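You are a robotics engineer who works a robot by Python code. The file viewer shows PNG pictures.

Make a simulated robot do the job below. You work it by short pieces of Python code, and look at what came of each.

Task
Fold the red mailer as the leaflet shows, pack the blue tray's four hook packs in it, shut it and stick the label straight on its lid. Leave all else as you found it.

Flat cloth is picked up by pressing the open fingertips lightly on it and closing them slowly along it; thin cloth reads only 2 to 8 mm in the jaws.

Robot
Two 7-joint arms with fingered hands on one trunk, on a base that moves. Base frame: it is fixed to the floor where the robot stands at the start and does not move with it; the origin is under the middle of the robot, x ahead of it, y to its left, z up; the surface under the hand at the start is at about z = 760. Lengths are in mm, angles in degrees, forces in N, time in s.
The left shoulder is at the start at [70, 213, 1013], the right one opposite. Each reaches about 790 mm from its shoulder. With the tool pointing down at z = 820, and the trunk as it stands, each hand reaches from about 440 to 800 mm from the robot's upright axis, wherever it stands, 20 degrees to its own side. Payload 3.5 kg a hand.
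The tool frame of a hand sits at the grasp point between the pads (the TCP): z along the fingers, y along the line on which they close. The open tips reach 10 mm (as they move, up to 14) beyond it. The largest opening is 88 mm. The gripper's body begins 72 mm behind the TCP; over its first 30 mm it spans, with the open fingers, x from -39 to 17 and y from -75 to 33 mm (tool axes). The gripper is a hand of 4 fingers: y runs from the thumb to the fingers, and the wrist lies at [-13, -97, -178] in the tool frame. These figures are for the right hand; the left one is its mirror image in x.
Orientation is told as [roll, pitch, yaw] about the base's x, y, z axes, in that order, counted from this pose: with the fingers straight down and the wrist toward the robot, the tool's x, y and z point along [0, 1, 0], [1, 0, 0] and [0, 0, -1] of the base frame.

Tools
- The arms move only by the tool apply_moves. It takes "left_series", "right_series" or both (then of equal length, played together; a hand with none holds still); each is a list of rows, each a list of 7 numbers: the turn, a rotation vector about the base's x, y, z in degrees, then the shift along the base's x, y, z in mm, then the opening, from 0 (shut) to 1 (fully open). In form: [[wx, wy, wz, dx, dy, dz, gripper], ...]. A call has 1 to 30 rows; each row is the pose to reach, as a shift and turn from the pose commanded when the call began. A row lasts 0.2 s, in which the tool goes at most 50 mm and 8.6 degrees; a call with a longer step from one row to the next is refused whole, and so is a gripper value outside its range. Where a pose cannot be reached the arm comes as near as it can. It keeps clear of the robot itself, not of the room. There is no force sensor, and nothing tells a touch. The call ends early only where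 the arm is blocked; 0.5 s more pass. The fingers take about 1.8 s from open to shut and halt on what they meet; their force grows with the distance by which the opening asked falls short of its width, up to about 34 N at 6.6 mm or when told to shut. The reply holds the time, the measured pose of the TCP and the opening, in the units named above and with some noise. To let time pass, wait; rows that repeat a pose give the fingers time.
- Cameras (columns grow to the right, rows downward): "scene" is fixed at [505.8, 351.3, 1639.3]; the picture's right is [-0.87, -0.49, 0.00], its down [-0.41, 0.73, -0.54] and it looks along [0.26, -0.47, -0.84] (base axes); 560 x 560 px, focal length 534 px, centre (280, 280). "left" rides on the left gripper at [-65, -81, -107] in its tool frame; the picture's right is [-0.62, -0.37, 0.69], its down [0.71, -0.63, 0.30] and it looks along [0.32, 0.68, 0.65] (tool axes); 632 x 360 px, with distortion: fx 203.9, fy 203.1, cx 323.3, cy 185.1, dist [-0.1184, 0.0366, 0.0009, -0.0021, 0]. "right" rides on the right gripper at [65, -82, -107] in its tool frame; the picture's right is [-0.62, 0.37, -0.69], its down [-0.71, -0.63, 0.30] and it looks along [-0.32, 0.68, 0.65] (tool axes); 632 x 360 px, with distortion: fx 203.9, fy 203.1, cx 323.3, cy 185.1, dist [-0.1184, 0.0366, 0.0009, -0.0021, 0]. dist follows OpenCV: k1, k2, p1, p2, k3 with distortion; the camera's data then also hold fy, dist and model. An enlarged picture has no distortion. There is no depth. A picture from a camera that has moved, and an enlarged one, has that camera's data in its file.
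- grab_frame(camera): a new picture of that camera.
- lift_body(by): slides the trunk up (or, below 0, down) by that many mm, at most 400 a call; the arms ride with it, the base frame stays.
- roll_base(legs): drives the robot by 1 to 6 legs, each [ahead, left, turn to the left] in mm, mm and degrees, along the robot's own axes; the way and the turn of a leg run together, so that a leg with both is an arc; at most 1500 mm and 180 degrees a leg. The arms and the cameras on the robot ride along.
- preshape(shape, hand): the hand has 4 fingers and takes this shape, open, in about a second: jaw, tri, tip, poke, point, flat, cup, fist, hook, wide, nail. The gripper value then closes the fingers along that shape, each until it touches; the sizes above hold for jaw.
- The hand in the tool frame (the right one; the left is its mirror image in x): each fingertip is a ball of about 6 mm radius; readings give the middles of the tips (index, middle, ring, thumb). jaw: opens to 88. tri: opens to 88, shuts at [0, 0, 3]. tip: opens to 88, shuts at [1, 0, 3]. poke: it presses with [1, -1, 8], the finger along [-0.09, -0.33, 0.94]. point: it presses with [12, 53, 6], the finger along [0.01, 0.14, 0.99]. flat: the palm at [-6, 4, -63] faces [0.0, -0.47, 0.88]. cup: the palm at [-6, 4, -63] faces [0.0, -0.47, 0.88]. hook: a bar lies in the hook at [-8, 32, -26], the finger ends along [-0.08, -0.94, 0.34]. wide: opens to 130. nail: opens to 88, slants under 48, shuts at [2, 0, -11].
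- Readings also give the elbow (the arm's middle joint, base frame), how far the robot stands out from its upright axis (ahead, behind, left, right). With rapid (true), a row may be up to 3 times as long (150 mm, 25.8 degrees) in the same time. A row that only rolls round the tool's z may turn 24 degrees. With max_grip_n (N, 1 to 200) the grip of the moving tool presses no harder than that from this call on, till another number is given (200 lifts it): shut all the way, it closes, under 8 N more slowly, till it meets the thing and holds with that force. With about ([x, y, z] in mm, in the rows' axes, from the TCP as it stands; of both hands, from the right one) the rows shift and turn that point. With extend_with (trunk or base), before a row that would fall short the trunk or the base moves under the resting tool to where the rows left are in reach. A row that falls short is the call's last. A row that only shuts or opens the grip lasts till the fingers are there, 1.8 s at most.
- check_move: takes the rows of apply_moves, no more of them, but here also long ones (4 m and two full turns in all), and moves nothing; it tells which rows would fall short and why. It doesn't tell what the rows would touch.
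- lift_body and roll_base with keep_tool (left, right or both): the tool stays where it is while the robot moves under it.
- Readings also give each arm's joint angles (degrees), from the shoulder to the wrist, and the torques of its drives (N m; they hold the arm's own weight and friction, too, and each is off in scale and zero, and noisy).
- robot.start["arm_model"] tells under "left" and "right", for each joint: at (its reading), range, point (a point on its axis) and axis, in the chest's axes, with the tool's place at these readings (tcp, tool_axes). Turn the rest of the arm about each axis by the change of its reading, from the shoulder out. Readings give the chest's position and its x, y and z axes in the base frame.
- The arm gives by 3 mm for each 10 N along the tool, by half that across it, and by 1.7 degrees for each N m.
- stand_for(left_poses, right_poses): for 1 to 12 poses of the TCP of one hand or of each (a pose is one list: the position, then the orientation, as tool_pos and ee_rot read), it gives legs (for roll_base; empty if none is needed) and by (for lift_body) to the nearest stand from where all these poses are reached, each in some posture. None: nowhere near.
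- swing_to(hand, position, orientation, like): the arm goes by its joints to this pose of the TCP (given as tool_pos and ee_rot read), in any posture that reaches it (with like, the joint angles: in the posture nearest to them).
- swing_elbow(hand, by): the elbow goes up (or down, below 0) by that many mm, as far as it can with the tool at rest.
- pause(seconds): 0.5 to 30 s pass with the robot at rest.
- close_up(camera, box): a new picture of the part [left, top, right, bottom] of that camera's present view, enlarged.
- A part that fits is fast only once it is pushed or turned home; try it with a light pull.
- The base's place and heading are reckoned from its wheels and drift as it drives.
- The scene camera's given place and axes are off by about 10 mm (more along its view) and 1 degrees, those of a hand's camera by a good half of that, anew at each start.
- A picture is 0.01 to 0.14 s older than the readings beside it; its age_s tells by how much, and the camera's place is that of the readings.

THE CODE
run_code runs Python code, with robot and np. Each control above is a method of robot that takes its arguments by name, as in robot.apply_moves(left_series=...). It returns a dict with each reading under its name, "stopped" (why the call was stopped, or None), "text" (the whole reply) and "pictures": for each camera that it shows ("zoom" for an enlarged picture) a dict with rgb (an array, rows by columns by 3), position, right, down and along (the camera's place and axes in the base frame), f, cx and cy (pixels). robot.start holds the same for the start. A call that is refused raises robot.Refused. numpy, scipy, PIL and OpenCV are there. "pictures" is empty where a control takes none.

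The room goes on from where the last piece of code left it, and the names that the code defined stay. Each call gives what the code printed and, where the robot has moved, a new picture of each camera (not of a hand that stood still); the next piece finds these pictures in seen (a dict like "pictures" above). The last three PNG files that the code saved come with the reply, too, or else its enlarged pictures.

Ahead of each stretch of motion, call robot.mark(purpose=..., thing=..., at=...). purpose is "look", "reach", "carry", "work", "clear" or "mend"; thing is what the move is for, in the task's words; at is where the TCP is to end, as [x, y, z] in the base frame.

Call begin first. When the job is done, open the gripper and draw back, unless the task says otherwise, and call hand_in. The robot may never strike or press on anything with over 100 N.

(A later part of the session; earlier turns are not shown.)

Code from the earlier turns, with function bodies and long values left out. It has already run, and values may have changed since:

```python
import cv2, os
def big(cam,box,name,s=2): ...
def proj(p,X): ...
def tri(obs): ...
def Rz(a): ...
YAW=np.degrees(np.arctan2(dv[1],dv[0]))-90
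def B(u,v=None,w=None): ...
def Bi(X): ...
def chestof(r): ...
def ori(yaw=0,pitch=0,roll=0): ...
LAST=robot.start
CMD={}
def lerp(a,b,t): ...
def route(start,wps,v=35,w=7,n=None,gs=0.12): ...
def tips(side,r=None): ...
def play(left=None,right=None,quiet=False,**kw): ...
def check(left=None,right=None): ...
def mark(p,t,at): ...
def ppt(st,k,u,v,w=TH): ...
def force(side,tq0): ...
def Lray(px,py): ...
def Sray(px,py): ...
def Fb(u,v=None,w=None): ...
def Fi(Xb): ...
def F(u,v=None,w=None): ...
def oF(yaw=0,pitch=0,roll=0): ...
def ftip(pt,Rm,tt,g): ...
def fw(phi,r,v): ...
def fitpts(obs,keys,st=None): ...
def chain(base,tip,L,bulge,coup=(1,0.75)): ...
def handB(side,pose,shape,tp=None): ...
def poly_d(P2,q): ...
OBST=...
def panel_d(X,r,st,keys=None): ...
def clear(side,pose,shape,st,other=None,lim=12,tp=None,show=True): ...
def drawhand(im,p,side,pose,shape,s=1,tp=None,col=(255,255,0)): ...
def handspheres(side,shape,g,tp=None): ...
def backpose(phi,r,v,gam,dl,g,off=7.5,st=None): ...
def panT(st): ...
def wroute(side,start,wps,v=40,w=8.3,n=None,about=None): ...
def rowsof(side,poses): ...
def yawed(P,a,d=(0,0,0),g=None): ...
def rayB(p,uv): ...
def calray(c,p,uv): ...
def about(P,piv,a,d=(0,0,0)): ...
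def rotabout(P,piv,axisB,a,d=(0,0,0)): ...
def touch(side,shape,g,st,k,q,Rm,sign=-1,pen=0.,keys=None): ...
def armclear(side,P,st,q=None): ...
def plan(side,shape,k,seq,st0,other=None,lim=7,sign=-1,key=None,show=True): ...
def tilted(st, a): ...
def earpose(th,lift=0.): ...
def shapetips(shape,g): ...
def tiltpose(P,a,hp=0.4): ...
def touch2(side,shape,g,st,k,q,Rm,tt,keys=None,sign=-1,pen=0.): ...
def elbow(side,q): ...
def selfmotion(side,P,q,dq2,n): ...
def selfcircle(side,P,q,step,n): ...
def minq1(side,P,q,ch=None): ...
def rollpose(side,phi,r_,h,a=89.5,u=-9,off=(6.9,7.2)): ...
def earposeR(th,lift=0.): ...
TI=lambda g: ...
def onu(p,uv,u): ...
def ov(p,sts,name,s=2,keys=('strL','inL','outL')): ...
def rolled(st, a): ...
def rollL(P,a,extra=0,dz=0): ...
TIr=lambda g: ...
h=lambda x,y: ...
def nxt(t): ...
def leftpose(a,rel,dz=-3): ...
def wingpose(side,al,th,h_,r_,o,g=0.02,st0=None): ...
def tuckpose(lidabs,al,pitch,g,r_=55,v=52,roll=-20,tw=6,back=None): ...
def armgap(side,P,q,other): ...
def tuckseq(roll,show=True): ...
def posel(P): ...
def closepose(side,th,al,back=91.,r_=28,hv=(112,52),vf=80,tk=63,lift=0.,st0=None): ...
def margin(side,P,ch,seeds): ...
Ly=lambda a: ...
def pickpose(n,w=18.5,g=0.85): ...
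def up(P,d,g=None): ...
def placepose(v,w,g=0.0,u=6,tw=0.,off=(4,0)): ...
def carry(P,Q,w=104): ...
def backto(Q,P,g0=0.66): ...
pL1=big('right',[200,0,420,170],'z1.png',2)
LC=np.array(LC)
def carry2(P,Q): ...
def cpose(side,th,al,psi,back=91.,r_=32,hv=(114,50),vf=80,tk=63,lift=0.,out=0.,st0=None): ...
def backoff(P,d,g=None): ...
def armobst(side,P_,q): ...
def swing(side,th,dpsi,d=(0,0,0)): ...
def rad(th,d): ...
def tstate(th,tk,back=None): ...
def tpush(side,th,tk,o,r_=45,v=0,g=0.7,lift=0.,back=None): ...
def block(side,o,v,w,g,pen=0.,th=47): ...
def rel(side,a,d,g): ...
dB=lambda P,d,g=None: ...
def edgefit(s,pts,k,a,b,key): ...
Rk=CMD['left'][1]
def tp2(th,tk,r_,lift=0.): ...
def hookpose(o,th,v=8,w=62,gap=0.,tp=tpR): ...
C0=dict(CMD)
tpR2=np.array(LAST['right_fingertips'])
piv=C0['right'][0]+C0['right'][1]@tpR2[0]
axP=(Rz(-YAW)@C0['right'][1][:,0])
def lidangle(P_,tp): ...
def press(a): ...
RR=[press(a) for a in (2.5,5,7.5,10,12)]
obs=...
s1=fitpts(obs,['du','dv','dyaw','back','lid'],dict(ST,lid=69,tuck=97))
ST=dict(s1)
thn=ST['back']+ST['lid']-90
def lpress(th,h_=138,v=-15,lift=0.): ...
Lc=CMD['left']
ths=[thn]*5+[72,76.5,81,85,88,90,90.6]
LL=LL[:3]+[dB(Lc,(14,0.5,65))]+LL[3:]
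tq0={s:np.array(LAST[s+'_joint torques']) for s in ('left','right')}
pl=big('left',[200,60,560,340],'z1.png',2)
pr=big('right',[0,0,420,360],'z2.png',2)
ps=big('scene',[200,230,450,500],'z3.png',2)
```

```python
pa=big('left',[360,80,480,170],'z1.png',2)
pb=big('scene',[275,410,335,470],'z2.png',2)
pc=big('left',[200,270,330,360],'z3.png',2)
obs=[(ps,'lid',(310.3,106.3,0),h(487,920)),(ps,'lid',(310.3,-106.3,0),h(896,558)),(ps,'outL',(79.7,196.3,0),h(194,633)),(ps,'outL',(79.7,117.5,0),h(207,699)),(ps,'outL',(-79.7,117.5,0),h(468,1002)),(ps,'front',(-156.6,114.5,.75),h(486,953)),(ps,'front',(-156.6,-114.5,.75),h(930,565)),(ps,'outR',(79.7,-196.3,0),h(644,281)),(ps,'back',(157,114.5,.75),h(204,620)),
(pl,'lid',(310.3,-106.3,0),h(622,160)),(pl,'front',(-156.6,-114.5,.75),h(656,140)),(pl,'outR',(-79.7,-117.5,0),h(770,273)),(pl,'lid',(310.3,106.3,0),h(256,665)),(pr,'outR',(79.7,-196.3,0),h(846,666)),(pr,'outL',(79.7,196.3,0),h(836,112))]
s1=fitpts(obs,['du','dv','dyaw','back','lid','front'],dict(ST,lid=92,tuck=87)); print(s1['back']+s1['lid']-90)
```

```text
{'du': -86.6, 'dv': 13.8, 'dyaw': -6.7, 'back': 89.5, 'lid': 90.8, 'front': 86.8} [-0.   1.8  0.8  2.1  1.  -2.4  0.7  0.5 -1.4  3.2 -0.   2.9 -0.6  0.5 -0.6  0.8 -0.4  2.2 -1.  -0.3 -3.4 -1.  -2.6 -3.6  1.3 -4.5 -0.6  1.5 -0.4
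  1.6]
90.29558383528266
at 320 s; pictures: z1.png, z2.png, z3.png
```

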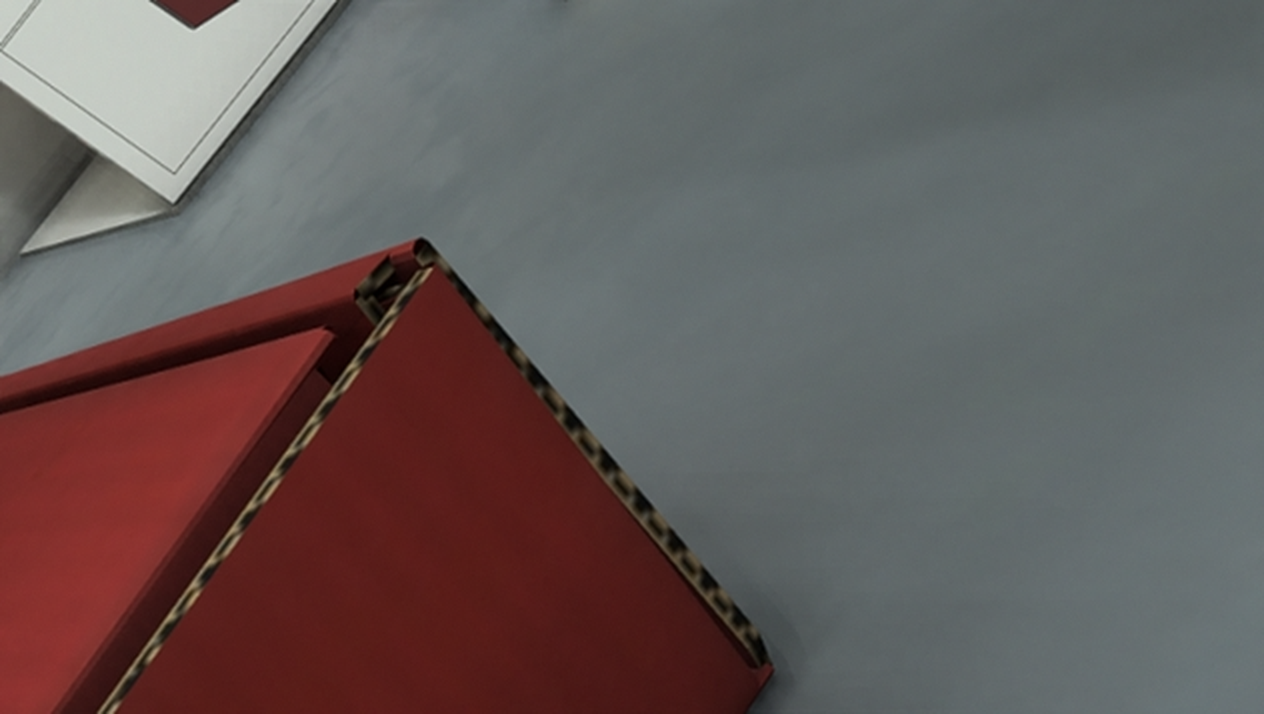

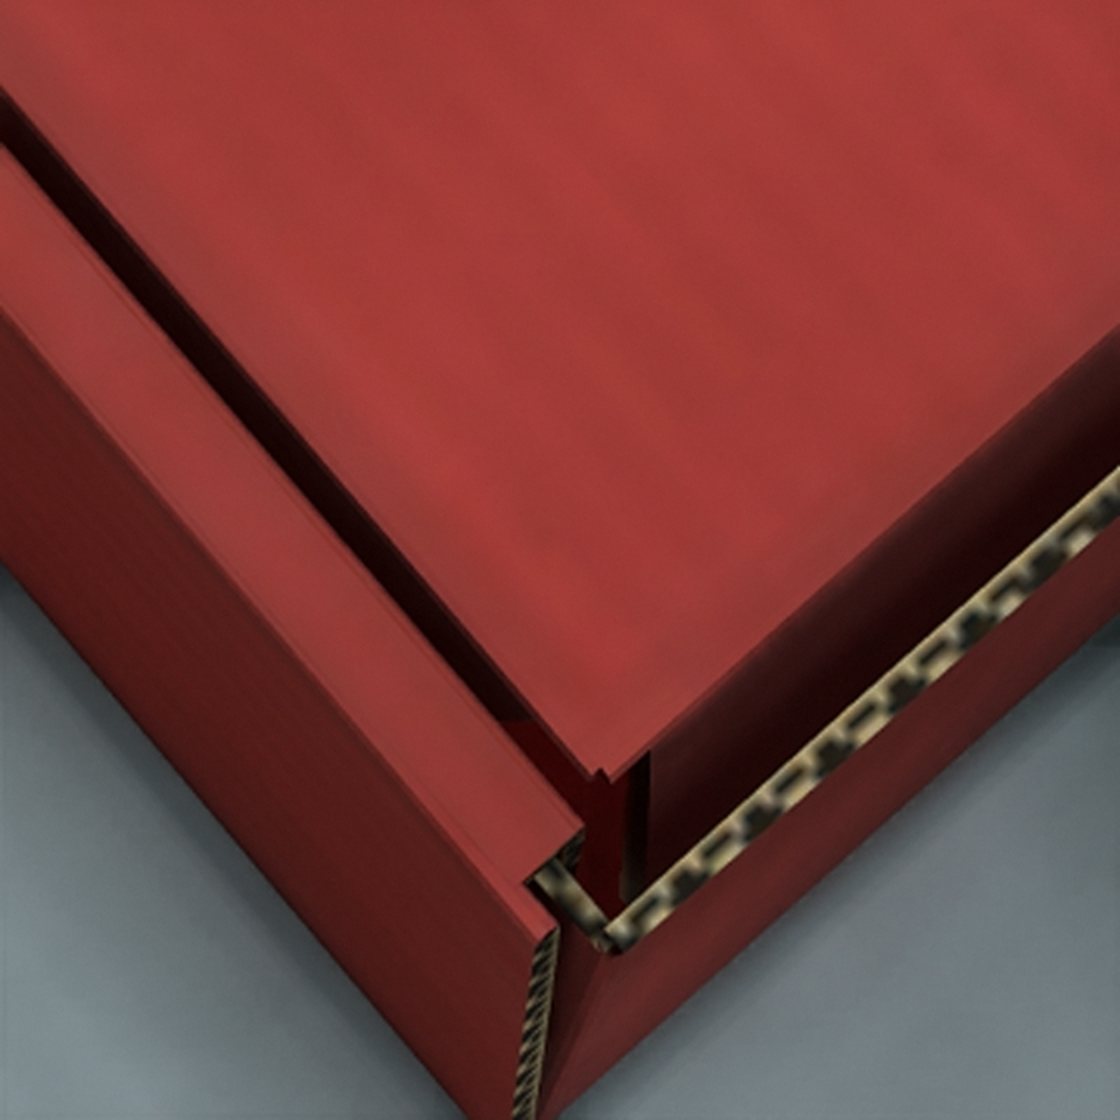

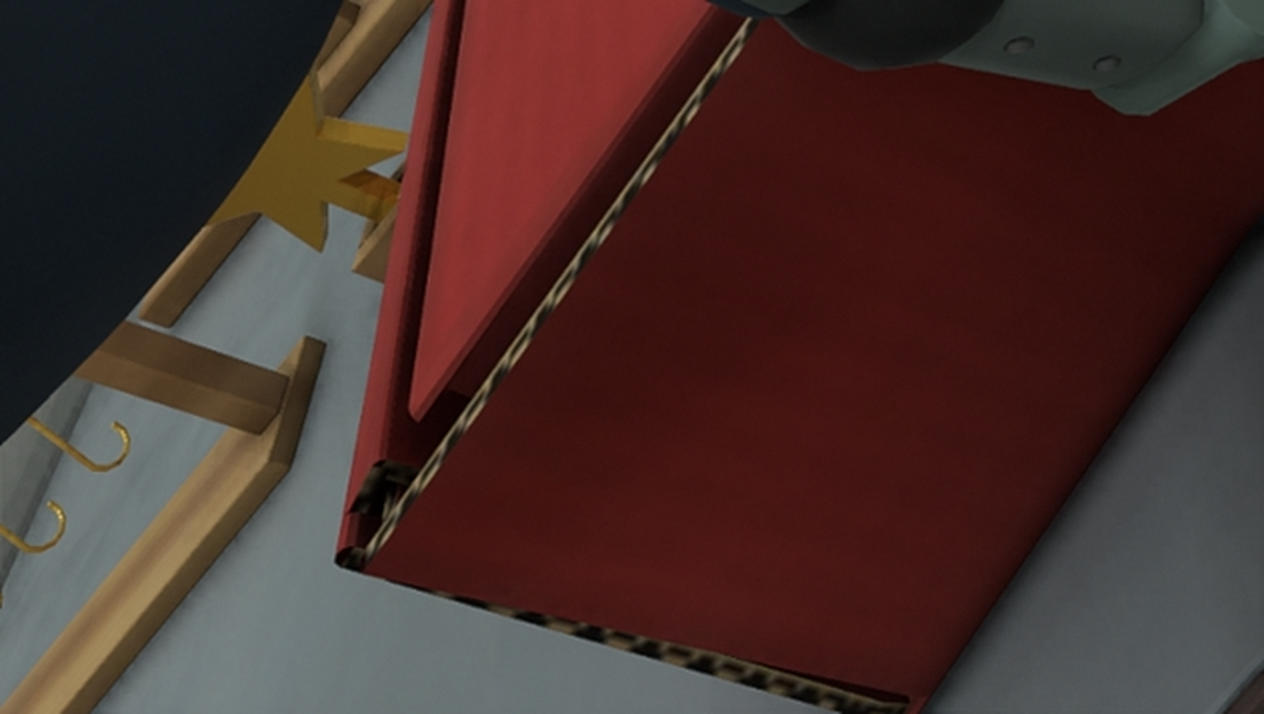

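```python
ST=dict(s1,tuck=87,wingL=87.5,wingR=87.5)
pz=big('scene',[420,98,472,155],'z1.png',2)
ch=chestof(LAST)
LW=73.5
LN=(LC[2]+LC[3])/2; LY=-15.2; LD=Rz(LY)@np.array([1,0,0.])
def pickl(p,rho,g=0.0,d=14,w=LW):
    Rm=ori(LY,p,rho); c=LN+LD*d; c[2]=w
    return (B(c)-Rm@np.array([0,-0.5,3]),Rm,g)
def placel(p,rho,hh,g=0.0,u=-42,v=-27):
    Rm=oF(0,p,rho); return (F(u,v,81+hh)-Rm@np.array([0,-0.5,3]),Rm,g)
for rho in (0,15,30,45):
  for p in (-55,-62,-68):
    P_=pickl(p,rho,0.25); m,q=margin('right',P_,ch,[np.array([90,50,60,100,20,60,-60.]),np.array([60,60,100,100,-20,30,-90.])])
    X,r,N=handB('right',P_,'jaw'); low={}
    for n,z in zip(N,X[:,2]-r): low[n]=min(low.get(n,999),z)
    Q_=placel(p,rho,12); m2,q2=margin('right',Q_,ch,[np.array([90,30,60,120,20,70,-60.]),np.array([50,50,100,120,-20,50,-100.])])
    print(rho,p,'pick',round(m),q.round(),{k:round(v) for k,v in low.items() if v<35},'place',round(m2),q2.round(),end=''); clear('right',Q_,'jaw',ST,lim=8)
```

```text
0 -55 pick 22 [ 99.  62.  14.  85. -62.  40. -80.] {} place -25 [ 98.  12.  41. 125.   0. 117. -42.]    right front:tprox 6 | lid:tprox -1,tip3 1 | tuck:tprox 3
0 -62 pick 16 [  28.   69.  114.   84.  -53.   17. -108.] {'cam': 31} place -24 [   8.   11.  118.  118.  -71.   10. -196.]    right front:tprox 1,tmeta 3 | lid:tprox -4,tip3 -1 | tuck:tprox -1
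0 -68 pick 22 [  22.   63.  121.   78.  -57.   10. -111.] {'ring': 32, 'wrist': 14, 'cam': 16} place -19 [   8.   12.  117.  114.  -70.    2. -191.]    right front:tprox -3,tmeta -1 | lid:tprox -6,tip3 -2,tmeta 5 | tuck:tprox -4,tmeta 5
15 -55 pick 20 [ 93.  65.  19.  75. -64.  22. -66.] {} place -5 [  15.   26.  113.  126.  -67.   26. -177.]    right front:tprox 6,tmeta 8 | lid:tprox -1,tip3 1 | tuck:tprox 2
15 -62 pick 15 [ 60.  70.  65.  71. -63.  10. -79.] {'wrist': 31} place -1 [  16.   27.  110.  122.  -67.   16. -173.]    right front:tprox 1,tmeta 2 | lid:tprox -4,tip3 -1,tmeta 8 | tuck:tprox -1,tmeta 8
15 -68 pick 21 [ 23.  64. 121.  69. -54.  -7. -94.] {'ring': 29, 'wrist': 10, 'cam': 21} place 1 [  13.   27.  111.  118.  -65.    7. -171.]    right front:tprox -2,tmeta -2 | lid:tprox -6,tip3 -2,tmeta 4 | tuck:tprox -4,tmeta 4
30 -55 pick 17 [ 66.  68.  55.  58. -63.  -4. -55.] {} place 19 [  29.   42.   98.  125.  -61.   24. -144.]    right front:tprox 5,tmeta 5 | lid:tprox -2,tip3 0,tip2 8 | tuck:tprox 1
30 -62 pick 20 [ 41.  65.  95.  54. -59. -16. -66.] {'wrist': 21} place 23 [  23.   41.  103.  121.  -59.   14. -147.]    right front:tmeta -0,tprox 1 | lid:tprox -5,tip3 -1,tmeta 4 | tuck:tprox -2,tmeta 4
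30 -68 pick 25 [ 27.  58. 122.  50. -54. -29. -75.] {'ring': 22, 'wrist': 2, 'cam': 23} place 24 [  21.   39.  105.  117.  -59.    5. -148.]    right front:tmeta -5,tprox -2 | lid:tprox -7,tip3 -2,tmeta 1 | tuck:tprox -3,tmeta 1
45 -55 pick 17 [ 32.  58. 126.  42. -39. -48. -63.] {'wrist': 25} place 25 [  46.   50.   80.  119.  -59.   13. -117.]    right front:tmeta 1,tprox 4 | lid:tprox -4,tip3 -0,tmeta 3,tip2 5 | tuck:tprox 1,tmeta 3
45 -62 pick 9 [ 32.  52. 137.  34. -37. -58. -71.] {'ring': 24, 'wrist': 6} place 28 [  32.   49.   96.  116.  -53.    3. -123.]    right front:tmeta -3,tprox 2,palm 7 | lid:tprox -6,tip3 -2,tmeta -2,tip2 6 | tuck:tprox -3,tmeta -2 | eFR:palm 7
45 -68 pick -1 [ 32.  47. 148.  29. -28. -67. -84.] {'ring': 13, 'wrist': -9, 'cam': 21} place 25 [  35.   47.   91.  112.  -59.   -2. -124.]    right front:tmeta -6,tprox 1,palm 5 | lid:tprox -8,tmeta -5,tip3 -3 | tuck:tprox -6,tmeta -5 | eFR:palm 5 | outR:palm 7
at 322 s; pictures: z1.png
```

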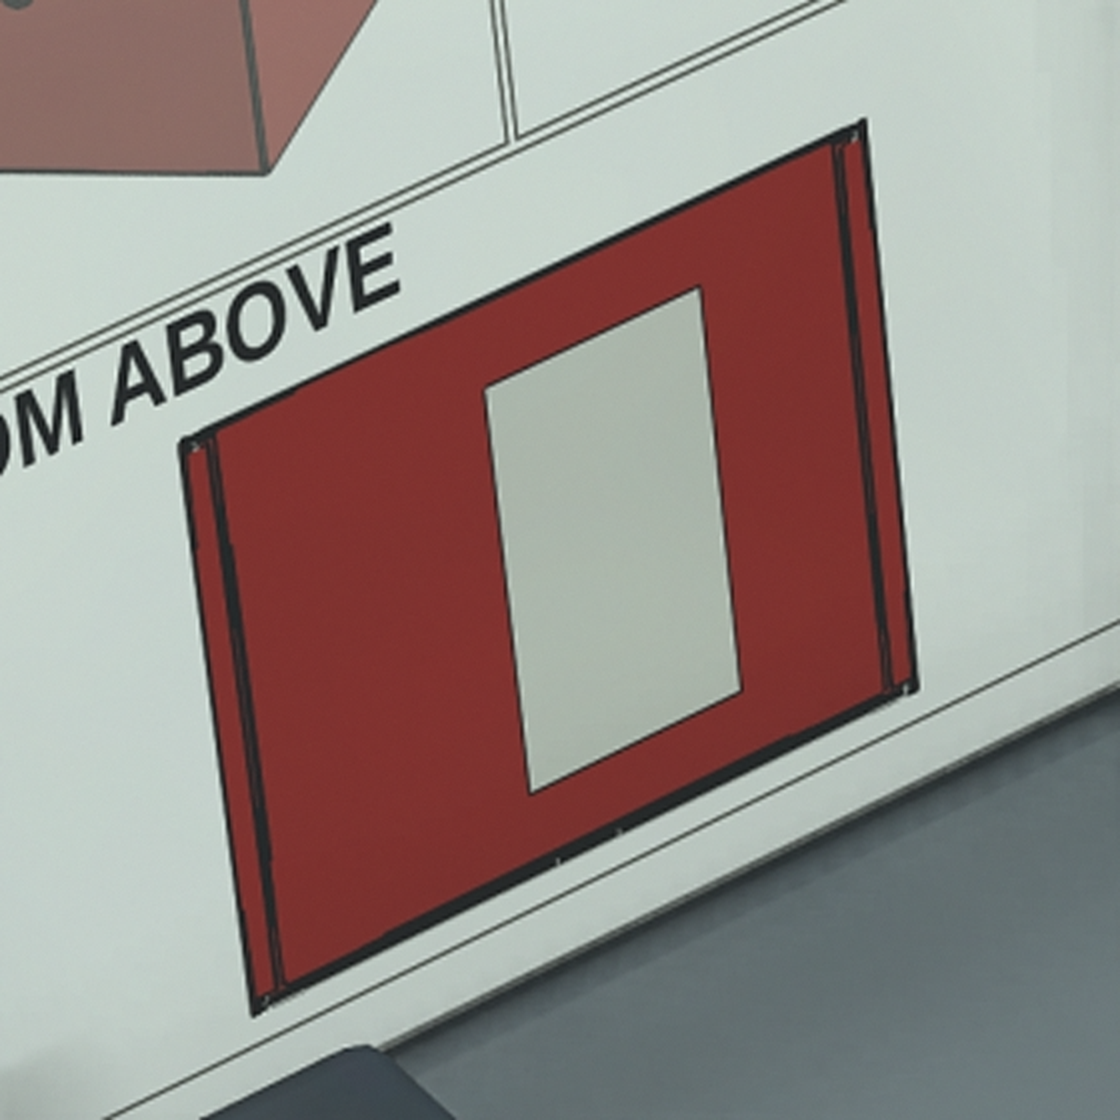

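```python
Hh=cv2.getPerspectiveTransform(np.float32([(180,442),(864,120),(917,689),(254,1015)]),np.float32([(79.7,118.25),(79.7,-118.25),(-79.7,-118.25),(-79.7,118.25)]))
LT=cv2.perspectiveTransform(np.float32([[(484,389),(700,286),(742,690),(530,795)]]),Hh)[0]; print(LT.round(1),LT.mean(0))
PP,RHO=-58,28
PK0=pickl(PP,RHO,0.3)
dL=lambda P,d,g=None:(P[0]+Rz(YAW+LY)@np.array(d,float),P[1],P[2] if g is None else g)
preP=dL(PK0,(-42,0,2))
Rc=CMD['right']
wR=[dB(Rc,(5,0,14)),dB(Rc,(2,-8,48),0.9),(B(-70,-170,175),lerp(Rc,preP,0.35)[1],0.65),(B(-115,-330,150),lerp(Rc,preP,0.8)[1],0.4),dL(PK0,(-58,8,28)),preP]
RR=wroute('right','right',wR,v=40,w=8)
Lw=(F(25,75,135),oF(-65,-25),0.5)
Lc=CMD['left']
wL=[dB(Lc,(0,0,8)),dB(Lc,(0,8,35)),(F(-45,55,135),lerp(Lc,Lw,0.5)[1],0.6),Lw]
LL=[dB(Lc,(0,0,4)),dB(Lc,(0,0,12))]+wroute('left',dB(Lc,(0,0,12)),wL[1:],v=30,w=6,n=len(RR)-2)
print(len(RR),len(LL))
q=np.array(LAST['right_joint angles'])
for P_,L_ in zip(RR,LL):
    q,e=armclear('right',P_,ST,q); print(Bi(P_[0]).round(),q.round(),round(e,1),end=''); clear('right',P_,'jaw',ST,lim=25,other=(L_,'jaw'))
for L_ in LL[::2]: clear('left',L_,'jaw',ST,lim=15)
check(left=LL,right=RR+[PK0])
print(OBST['packs'],OBST['disp'],OBST['cap1'],OBST['cap2'])
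```

```text
[[ 56.4  17.9]
 [ 56.6 -57.5]
 [-56.5 -57.7]
 [-56.9  17.9]] [ -0.09 -19.86]
17 17
[-22. -29. 121.] [116.   5.  45.  59.  46. -38. -63.] 0.0    right back:tip0 20 | lid:tip0 20
[-29. -48. 134.] [120.  13.  48.  70.  45. -31. -61.] 0.0    right 
[-37. -71. 139.] [123.  22.  49.  81.  42. -22. -58.] 0.0    right 
[-45. -94. 146.] [125.  30.  49.  90.  40. -15. -58.] 0.0    right 
[ -53. -119.  154.] [128.  38.  48.  97.  38. -10. -58.] 0.0    right 
[ -61. -145.  164.] [131.  47.  47. 103.  36.  -5. -59.] 0.0    right 
[ -70. -171.  175.] [134.  55.  46. 108.  35.  -1. -62.] 0.0    right 
[ -74. -193.  167.] [134.  64.  45. 112.  30.   5. -66.] 0.0    right 
[ -78. -217.  161.] [134.  73.  43. 115.  25.   8. -72.] 0.0    right 
[ -85. -242.  157.] [133.  82.  42. 117.  19.  10. -79.] 0.0    right 
[ -93. -269.  154.] [132.  91.  41. 118.  13.   9. -86.] 0.0    right 
[-102. -297.  152.] [131.  99.  40. 117.   7.   6. -92.] 0.0    right 
[-114. -327.  150.] [130. 106.  39. 116.   2.   1. -96.] 0.0    right 
[-107. -354.  136.] [135. 106.  28. 109. -10.  -4. -97.] 0.0    right 
[-100. -381.  121.] [147. 110.  14. 102. -15. -10. -99.] 0.0    right 
[ -94. -409.  106.] [ 158.  116.    7.   93.  -16.  -17. -100.] 0.0    right 
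[ -80. -426.   77.] [ 167.  121.    2.   84.  -13.  -22. -104.] 3.6    right label:tip2 22 | packs:wrist 10,tprox 16,cam 19,tip3 20
    left lid:tip1 3,tip0 4,tip2 5 | tuck:tip0 8,tip1 13
    left 
    left 
    left 
    left 
    left 
    left 
    left 
    left 
every row is in reach
left fingertips at the last pose, as now bent (base frame): [[667.0, 63.0, 912.0], [681.0, 65.0, 912.0], [694.0, 66.0, 915.0], [665.0, 131.0, 880.0]]
right fingertips at the last pose, as now bent (base frame): [[592.0, -422.0, 880.0], [592.0, -436.0, 876.0], [589.0, -449.0, 875.0], [544.0, -402.0, 795.0]]
[(-149, -460, 12, 22), (-149, -420, 12, 22), (-113, -460, 12, 22), (-113, -420, 12, 22), (-189, -578, 12, 22), (-189, -538, 12, 22), (-153, -578, 12, 22), (-153, -538, 12, 22), (-264, -423, 12, 22), (-264, -383, 12, 22), (-228, -423, 12, 22), (-228, -383, 12, 22), (-303, -540, 12, 22), (-303, -500, 12, 22), (-267, -540, 12, 22), (-267, -500, 12, 22)] [(np.float64(18.0), np.float64(-396.0), 15, 18), (np.float64(18.0), np.float64(-396.0), 42, 18), (np.float64(46.8), np.float64(-403.8), 15, 18), (np.float64(46.8), np.float64(-403.8), 42, 18), (np.float64(75.6), np.float64(-411.6), 15, 18), (np.float64(75.6), np.float64(-411.6), 42, 18), (np.float64(11.0), np.float64(-410.4), 15, 18), (np.float64(11.0), np.float64(-410.4), 42, 18), (np.float64(39.8), np.float64(-418.2), 15, 18), (np.float64(39.8), np.float64(-418.2), 42, 18), (np.float64(68.6), np.float64(-426.0), 15, 18), (np.float64(68.6), np.float64(-426.0), 42, 18), (np.float64(4.0), np.float64(-434.8), 15, 18), (np.float64(4.0), np.float64(-434.8), 42, 18), (np.float64(32.8), np.float64(-442.6), 15, 18), (np.float64(32.8), np.float64(-442.6), 42, 18), (np.float64(61.599999999999994), np.float64(-450.40000000000003), 15, 18), (np.float64(61.599999999999994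), np.float64(-450.40000000000003), 42, 18), (np.float64(-3.0000000000000036), np.float64(-459.20000000000005), 15, 18), (np.float64(-3.0000000000000036), np.float64(-459.20000000000005), 42, 18), (np.float64(25.799999999999994), np.float64(-467.00000000000006), 15, 18), (np.float64(25.799999999999994), np.float64(-467.00000000000006), 42, 18), (np.float64(54.599999999999994), np.float64(-474.80000000000007), 15, 18), (np.float64(54.599999999999994), np.float64(-474.80000000000007), 42, 18), (np.float64(-10.0), np.float64(-483.6), 15, 18), (np.float64(-10.0), np.float64(-483.6), 42, 18), (np.float64(18.799999999999997), np.float64(-491.40000000000003), 15, 18), (np.float64(18.799999999999997), np.float64(-491.40000000000003), 42, 18), (np.float64(47.599999999999994), np.float64(-499.20000000000005), 15, 18), (np.float64(47.599999999999994), np.float64(-499.20000000000005), 42, 18), (np.float64(-17.0), np.float64(-508.0), 15, 18), (np.float64(-17.0), np.float64(-508.0), 42, 18), (np.float64(11.799999999999997), np.float64(-515.8), 15, 18), (np.float64(11.799999999999997), np.float64(-515.8), 42, 18), (np.float64(40.599999999999994), np.float64(-523.6), 15, 18), (np.float64(40.599999999999994), np.float64(-523.6), 42, 18)] [(-15, -333, 12, 14)] [(-247, -303, 12, 14)]
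at 325 s; pictures: scene
```

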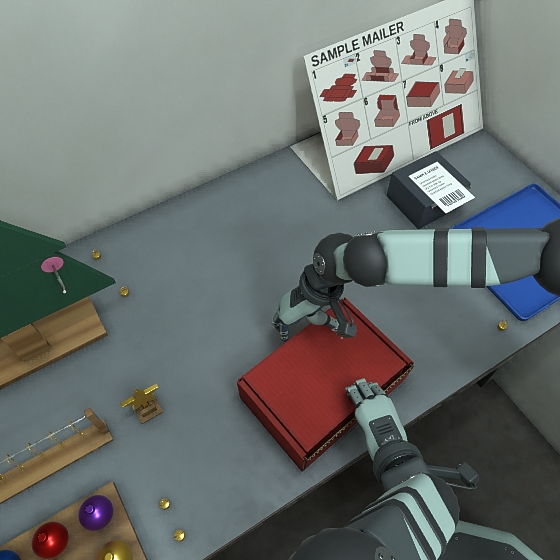

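```python
OBST['packs']=[(u,v,2,9) for u in range(-330,-60,20) for v in range(-620,-330,20)]
def placel(p,rho,hh,g=0.0,u=-42,v=-19.9,tw=0.):
    Rm=oF(0,p,rho)@Rz(tw); return (F(u,v,81+hh)-Rm@np.array([0,-0.5,3]),Rm,g)
QA=placel(PP,RHO,70,u=-30,tw=-6); QB=placel(PP,RHO,17,tw=-6)
chain_=RR[1::2]+[RR[-1],PK0,dL(PK0,(-20,0,60)),dL(PK0,(-40,30,95))]+route(dL(PK0,(-40,30,95)),[QA],v=60)+[placel(PP,RHO,45,tw=-6),QB,dB(QB,(-45,0,0))]
print(len(chain_))
r=check(right=chain_); print(r['text'])
```

```text
22
every row is in reach
right fingertips at the last pose, as now bent (base frame): [[554.0, 47.0, 905.0], [557.0, 33.0, 902.0], [556.0, 19.0, 903.0], [505.0, 49.0, 819.0]]
every row is in reach
right fingertips at the last pose, as now bent (base frame): [[554.0, 47.0, 905.0], [557.0, 33.0, 902.0], [556.0, 19.0, 903.0], [505.0, 49.0, 819.0]]
at 327 s; pictures: scene
```

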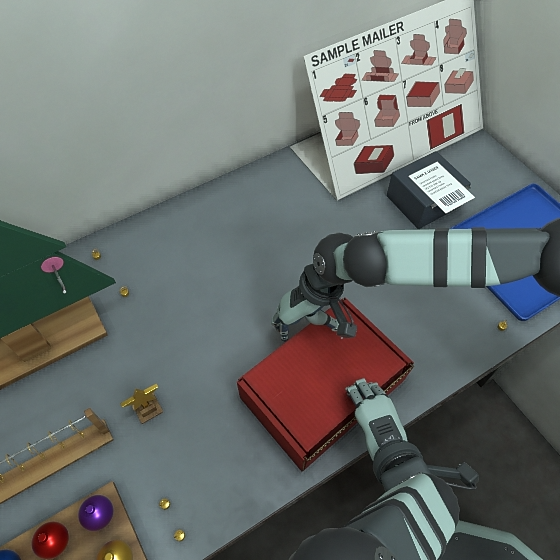

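```python
mark('reach','label',PK0[0])
play(left=LL,right=RR)
pr=big('right',[150,40,470,330],'z1.png',2)
ps=big('scene',[200,230,450,500],'z2.png',2)
pd_=big('scene',[400,150,560,290],'z3.png',2)
print(LAST['right_elbow'],Bi(np.array(LAST['right_elbow'])))
```

```text
left jaw box [-53.2  84.6 137.2] err [-0.1 -0.8  2.2] rot [ 0.1 -0.1 -0.2] w 44.8 q [117.  27.  34.  89. -20. -21. -73.]
   tips tool [[-5.3, 27.8, 1.7], [9.4, 28.1, 2.8], [23.0, 29.1, -0.3], [0.0, -28.6, 3.0]] box [[-50.2, 58.3, 147.4], [-36.0, 62.2, 146.6], [-23.2, 66.8, 149.8], [-60.9, 108.1, 122.5]]
   tq [9.95, -0.78, 5.9, -1.67, -1.45, 0.12, 0.14]
right jaw box [ -79.  -424.1   74.7] err [ 0.6  2.3 -2.6] rot [ 0.1 -0.  -0.1] w 27.1 q [ 81.  68.  25.  68. -78.  11. -59.]
   tips tool [[5.5, 18.3, 3.6], [-9.2, 19.2, 2.8], [-23.6, 19.6, 0.3], [0.0, -18.6, 1.9]] box [[-67.4, -420.5, 90.0], [-65.4, -434.8, 87.4], [-65.2, -449.3, 85.3], [-86.9, -420.9, 58.1]]
   tq [8.18, 1.37, 3.57, -2.12, -1.39, 0.29, 0.17]
[183.4, -310.5, 1022.9] [-436.31 -418.94  260.05]
at 333 s; pictures: scene, right, left, z1.png, z2.png, z3.png
```

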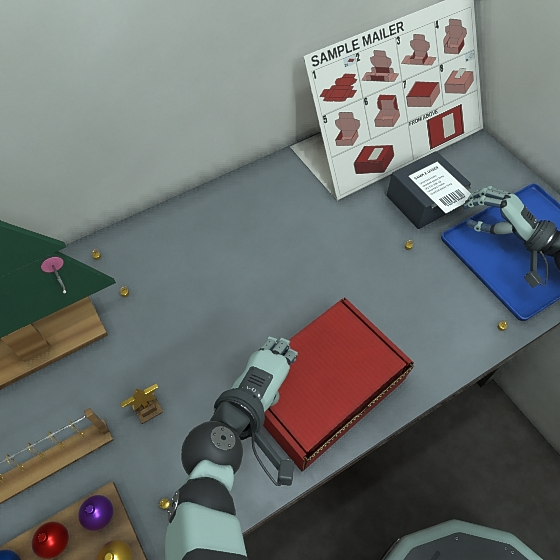

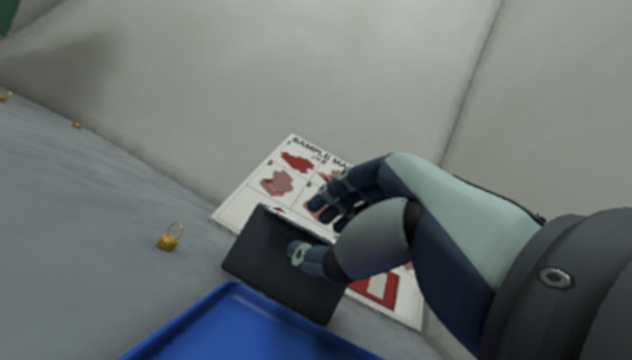

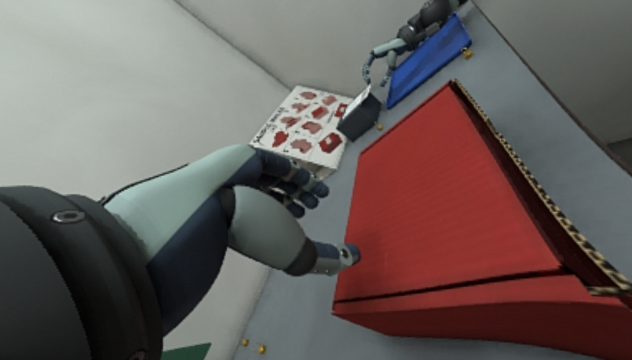

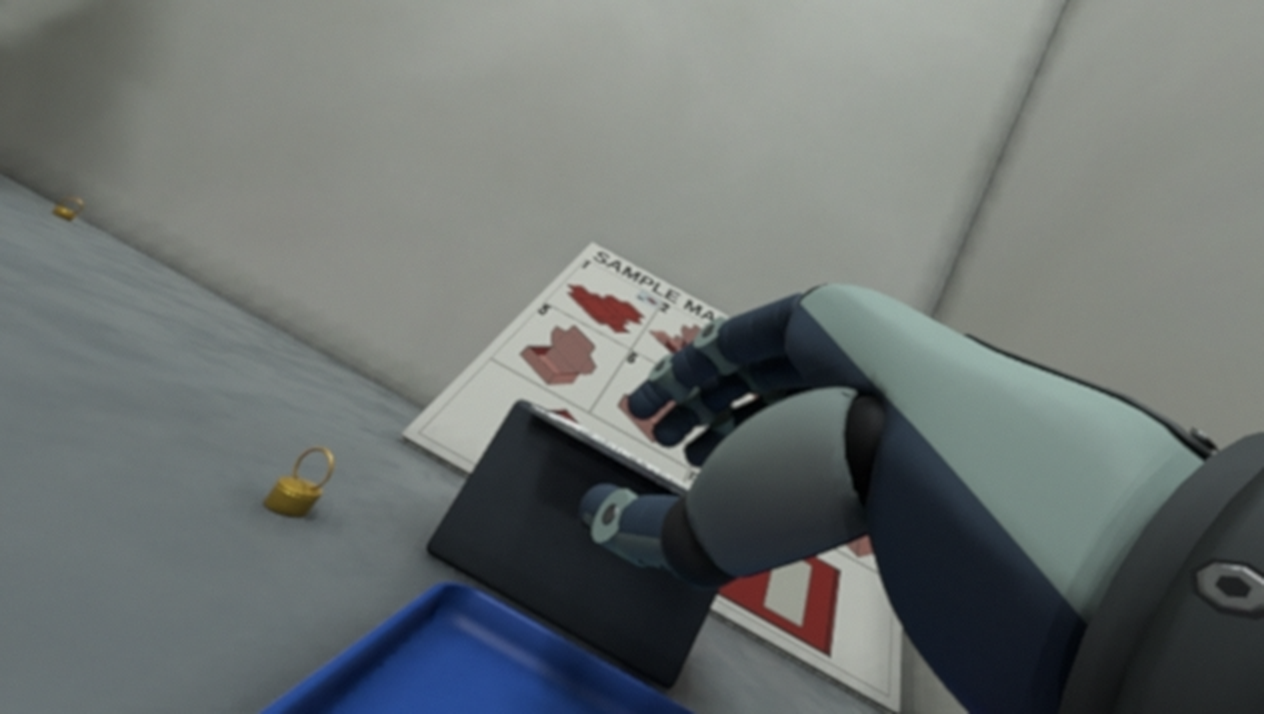

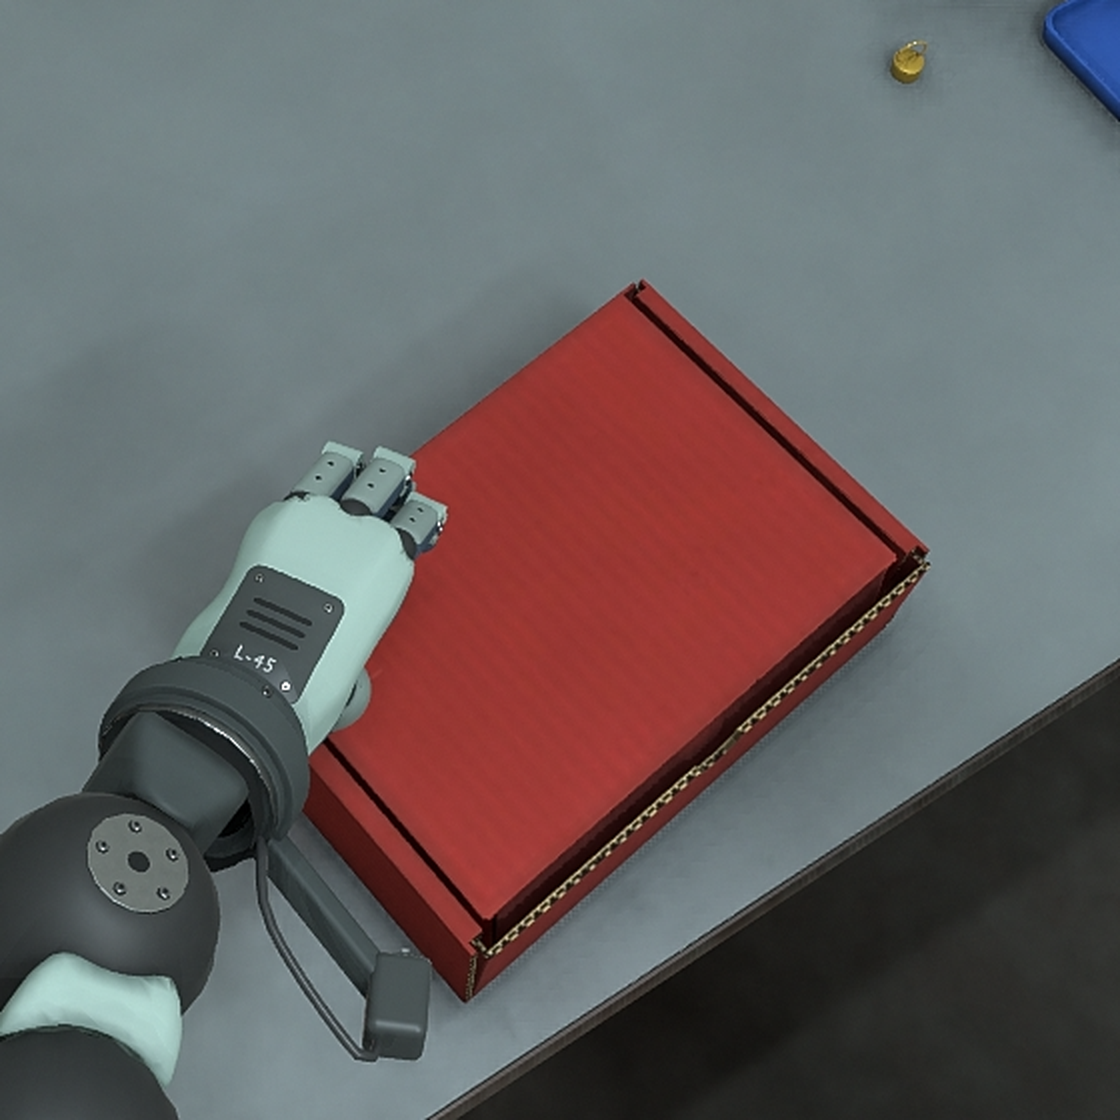

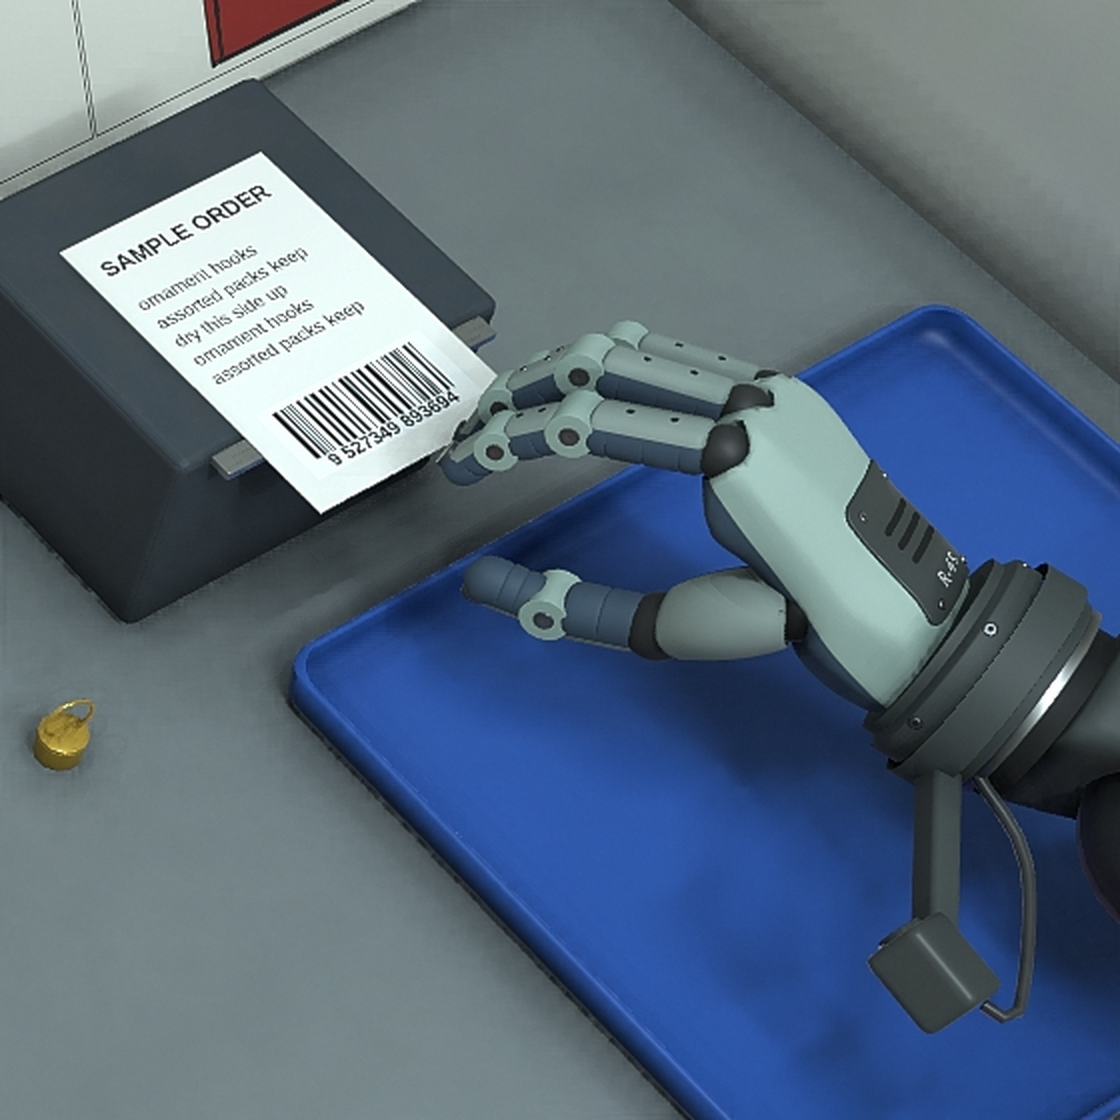

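```python
pr=big('right',[245,175,365,275],'z1.png',2)
print(Bi(pr['position']).round(1))
for w in (70,73,76):
    print(w,(proj(pr,B(np.c_[LC[:4,:2],np.full(4,w)]))*2).round())
print((proj(pr,tips('right'))*2).round())
```

```text
[-218.9 -381.6   77.9]
70 [[491. 295.]
 [821. 479.]
 [930. 571.]
 [390. 267.]]
73 [[499. 281.]
 [828. 466.]
 [941. 548.]
 [403. 246.]]
76 [[506. 268.]
 [835. 452.]
 [952. 525.]
 [416. 224.]]
[[688. 232.]
 [778. 312.]
 [871. 387.]
 [578. 546.]]
at 333 s; pictures: z1.png
```

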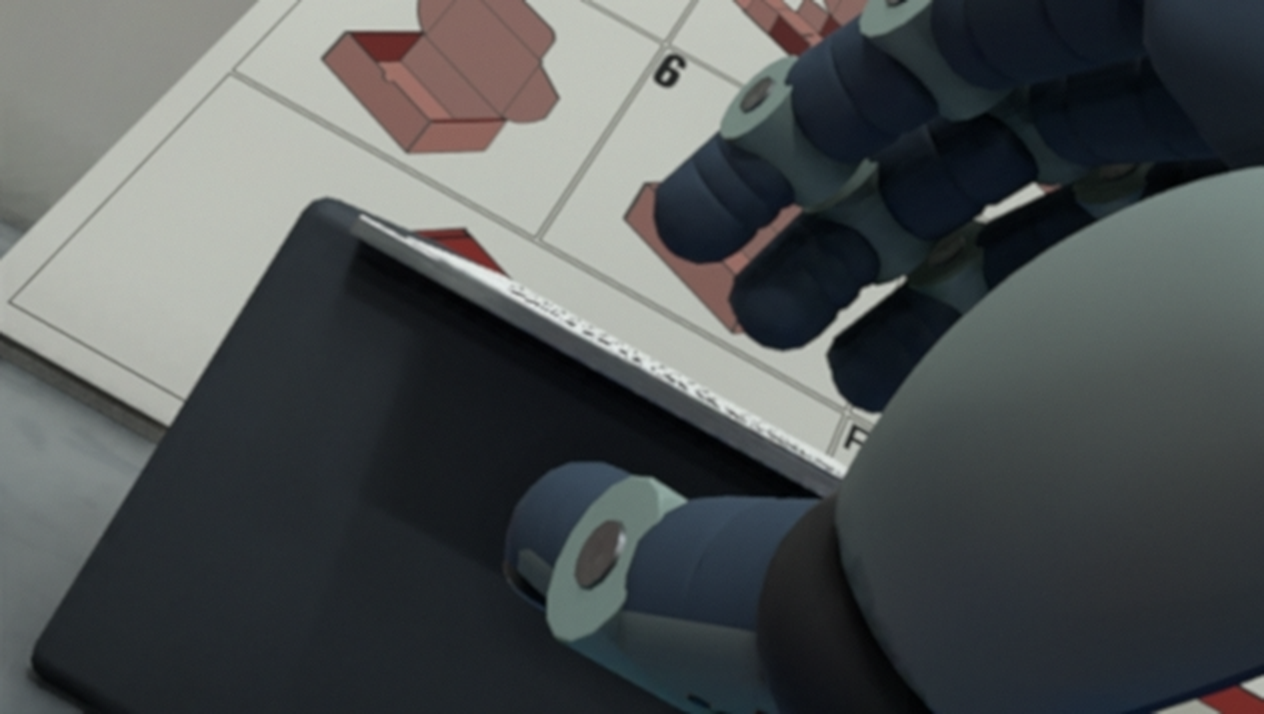

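```python
print((proj(pd_,tips('right'))*2).round(),(proj(pd_,B(LC[:4]))*2).round())
pl=big('left',[335,25,425,125],'z1.png',2)
print((proj(pl,tips('right'))*2).round(),(proj(pl,B(LC[:4]))*2).round())
X,e=tri([(pr,h(360,216)),(pd_,h(322,513))]); print(Bi(X).round(1),e)
X,e=tri([(pr,h(360,216)),(pL1,h(475,411))]); print(Bi(X).round(1),e)
X,e=tri([(pr,h(708,208)),(pd_,h(463,465))]); print(Bi(X).round(1),e,Bi(tips('right')[0]))
X,e=tri([(pr,h(570,530)),(pd_,h(483,577))]); print(Bi(X).round(1),e,Bi(tips('right')[3]))
```

```text
[[474. 471.]
 [494. 443.]
 [519. 418.]
 [501. 581.]] [[ 61. 250.]
 [263. 149.]
 [530. 400.]
 [321. 512.]]
[[542. 423.]
 [542. 423.]
 [544. 419.]
 [630. 437.]] [[362. 681.]
 [398. 598.]
 [555. 436.]
 [528. 523.]]
[ -41.7 -391.4   74.6] [1.4502553750594263, 1.4502553750594398]
[ -45.5 -392.1   74.9] [2.3205103699806187, 2.3205103699806404]
[ -65.  -420.3   92.5] [1.776850618683755, 1.776850618683939] [ -67.44 -420.46   89.96]
[ -82.4 -420.1   57.9] [0.8127560615541324, 0.812756061554162] [ -86.89 -420.94   58.09]
at 333 s; pictures: z1.png
```

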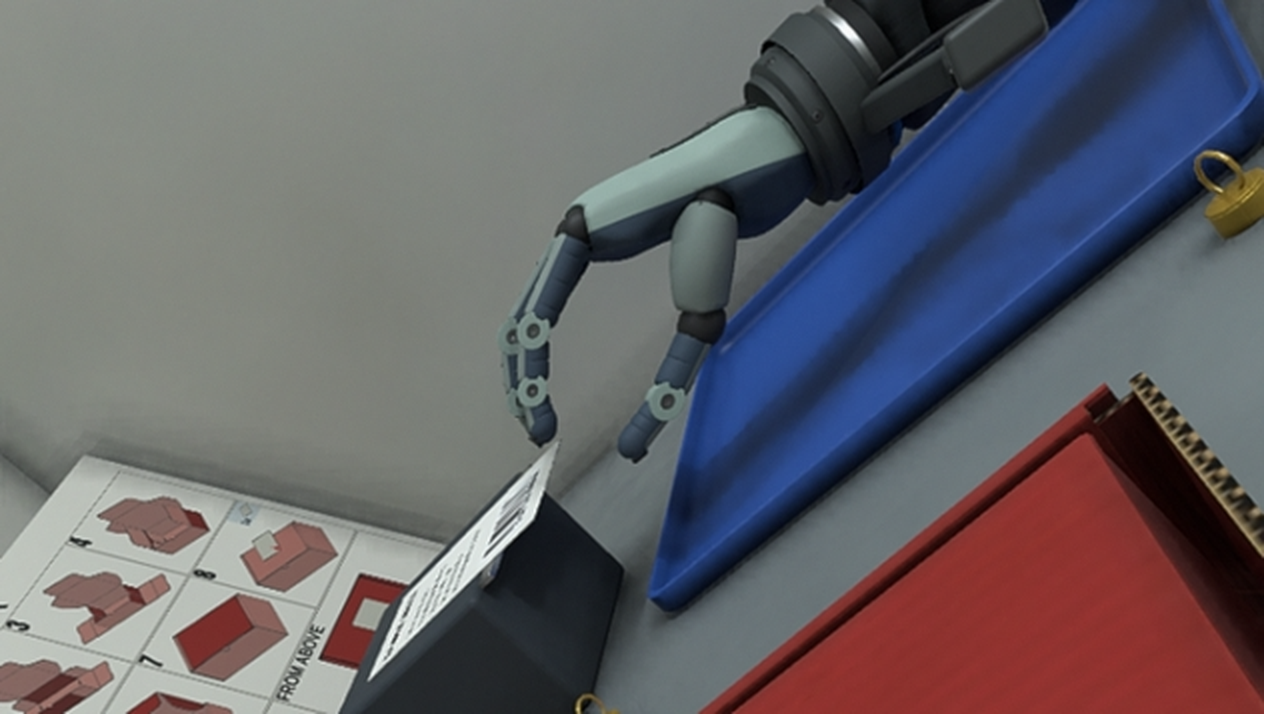

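```python
PK0=pickl(PP,RHO,0.3,d=12.5,w=73.5); PK0=dL(PK0,(0,1,0)); PKc=(PK0[0],PK0[1],0.0)
RR=[dL(PK0,(-24,0,1.2)),dL(PK0,(-8,0,0.4)),PK0,PKc,PKc,PKc,PKc]
check(right=RR)
tq0={s:np.array(LAST[s+'_joint torques']) for s in ('left','right')}
mark('reach','label',PK0[0])
play(right=RR,max_grip_n=9)
pr=big('right',[245,175,365,275],'z1.png',2)
pl=big('left',[335,45,415,135],'z2.png',2)
pd_=big('scene',[400,145,510,240],'z3.png',2)
print(force('right',tq0['right']).round(1))
```

```text
every row is in reach
right fingertips at the last pose, as now bent (base frame): [[578.0, -412.0, 854.0], [578.0, -426.0, 850.0], [574.0, -440.0, 849.0], [559.0, -408.0, 821.0]]
right jaw box [ -40.2 -435.    74.9] err [ 0.1  1.1 -0.4] rot [-0.1 -0.6 -0.2] w 2.5 q [ 75.  61.  30.  54. -75.  13. -49.]
   tips tool [[4.4, 3.5, 1.7], [-8.8, 9.0, 4.0], [-22.7, 9.7, 0.5], [0.0, -6.4, 2.3]] box [[-37.7, -430.8, 78.2], [-31.0, -443.7, 78.6], [-31.5, -457.9, 77.4], [-41.5, -433.5, 68.4]]
   tq [7.93, 2.32, 2.02, -1.64, -0.33, -0.14, 0.19]
[-0.5 -0.3 -3.9]
at 336 s; pictures: scene, right, z1.png, z2.png, z3.png
```

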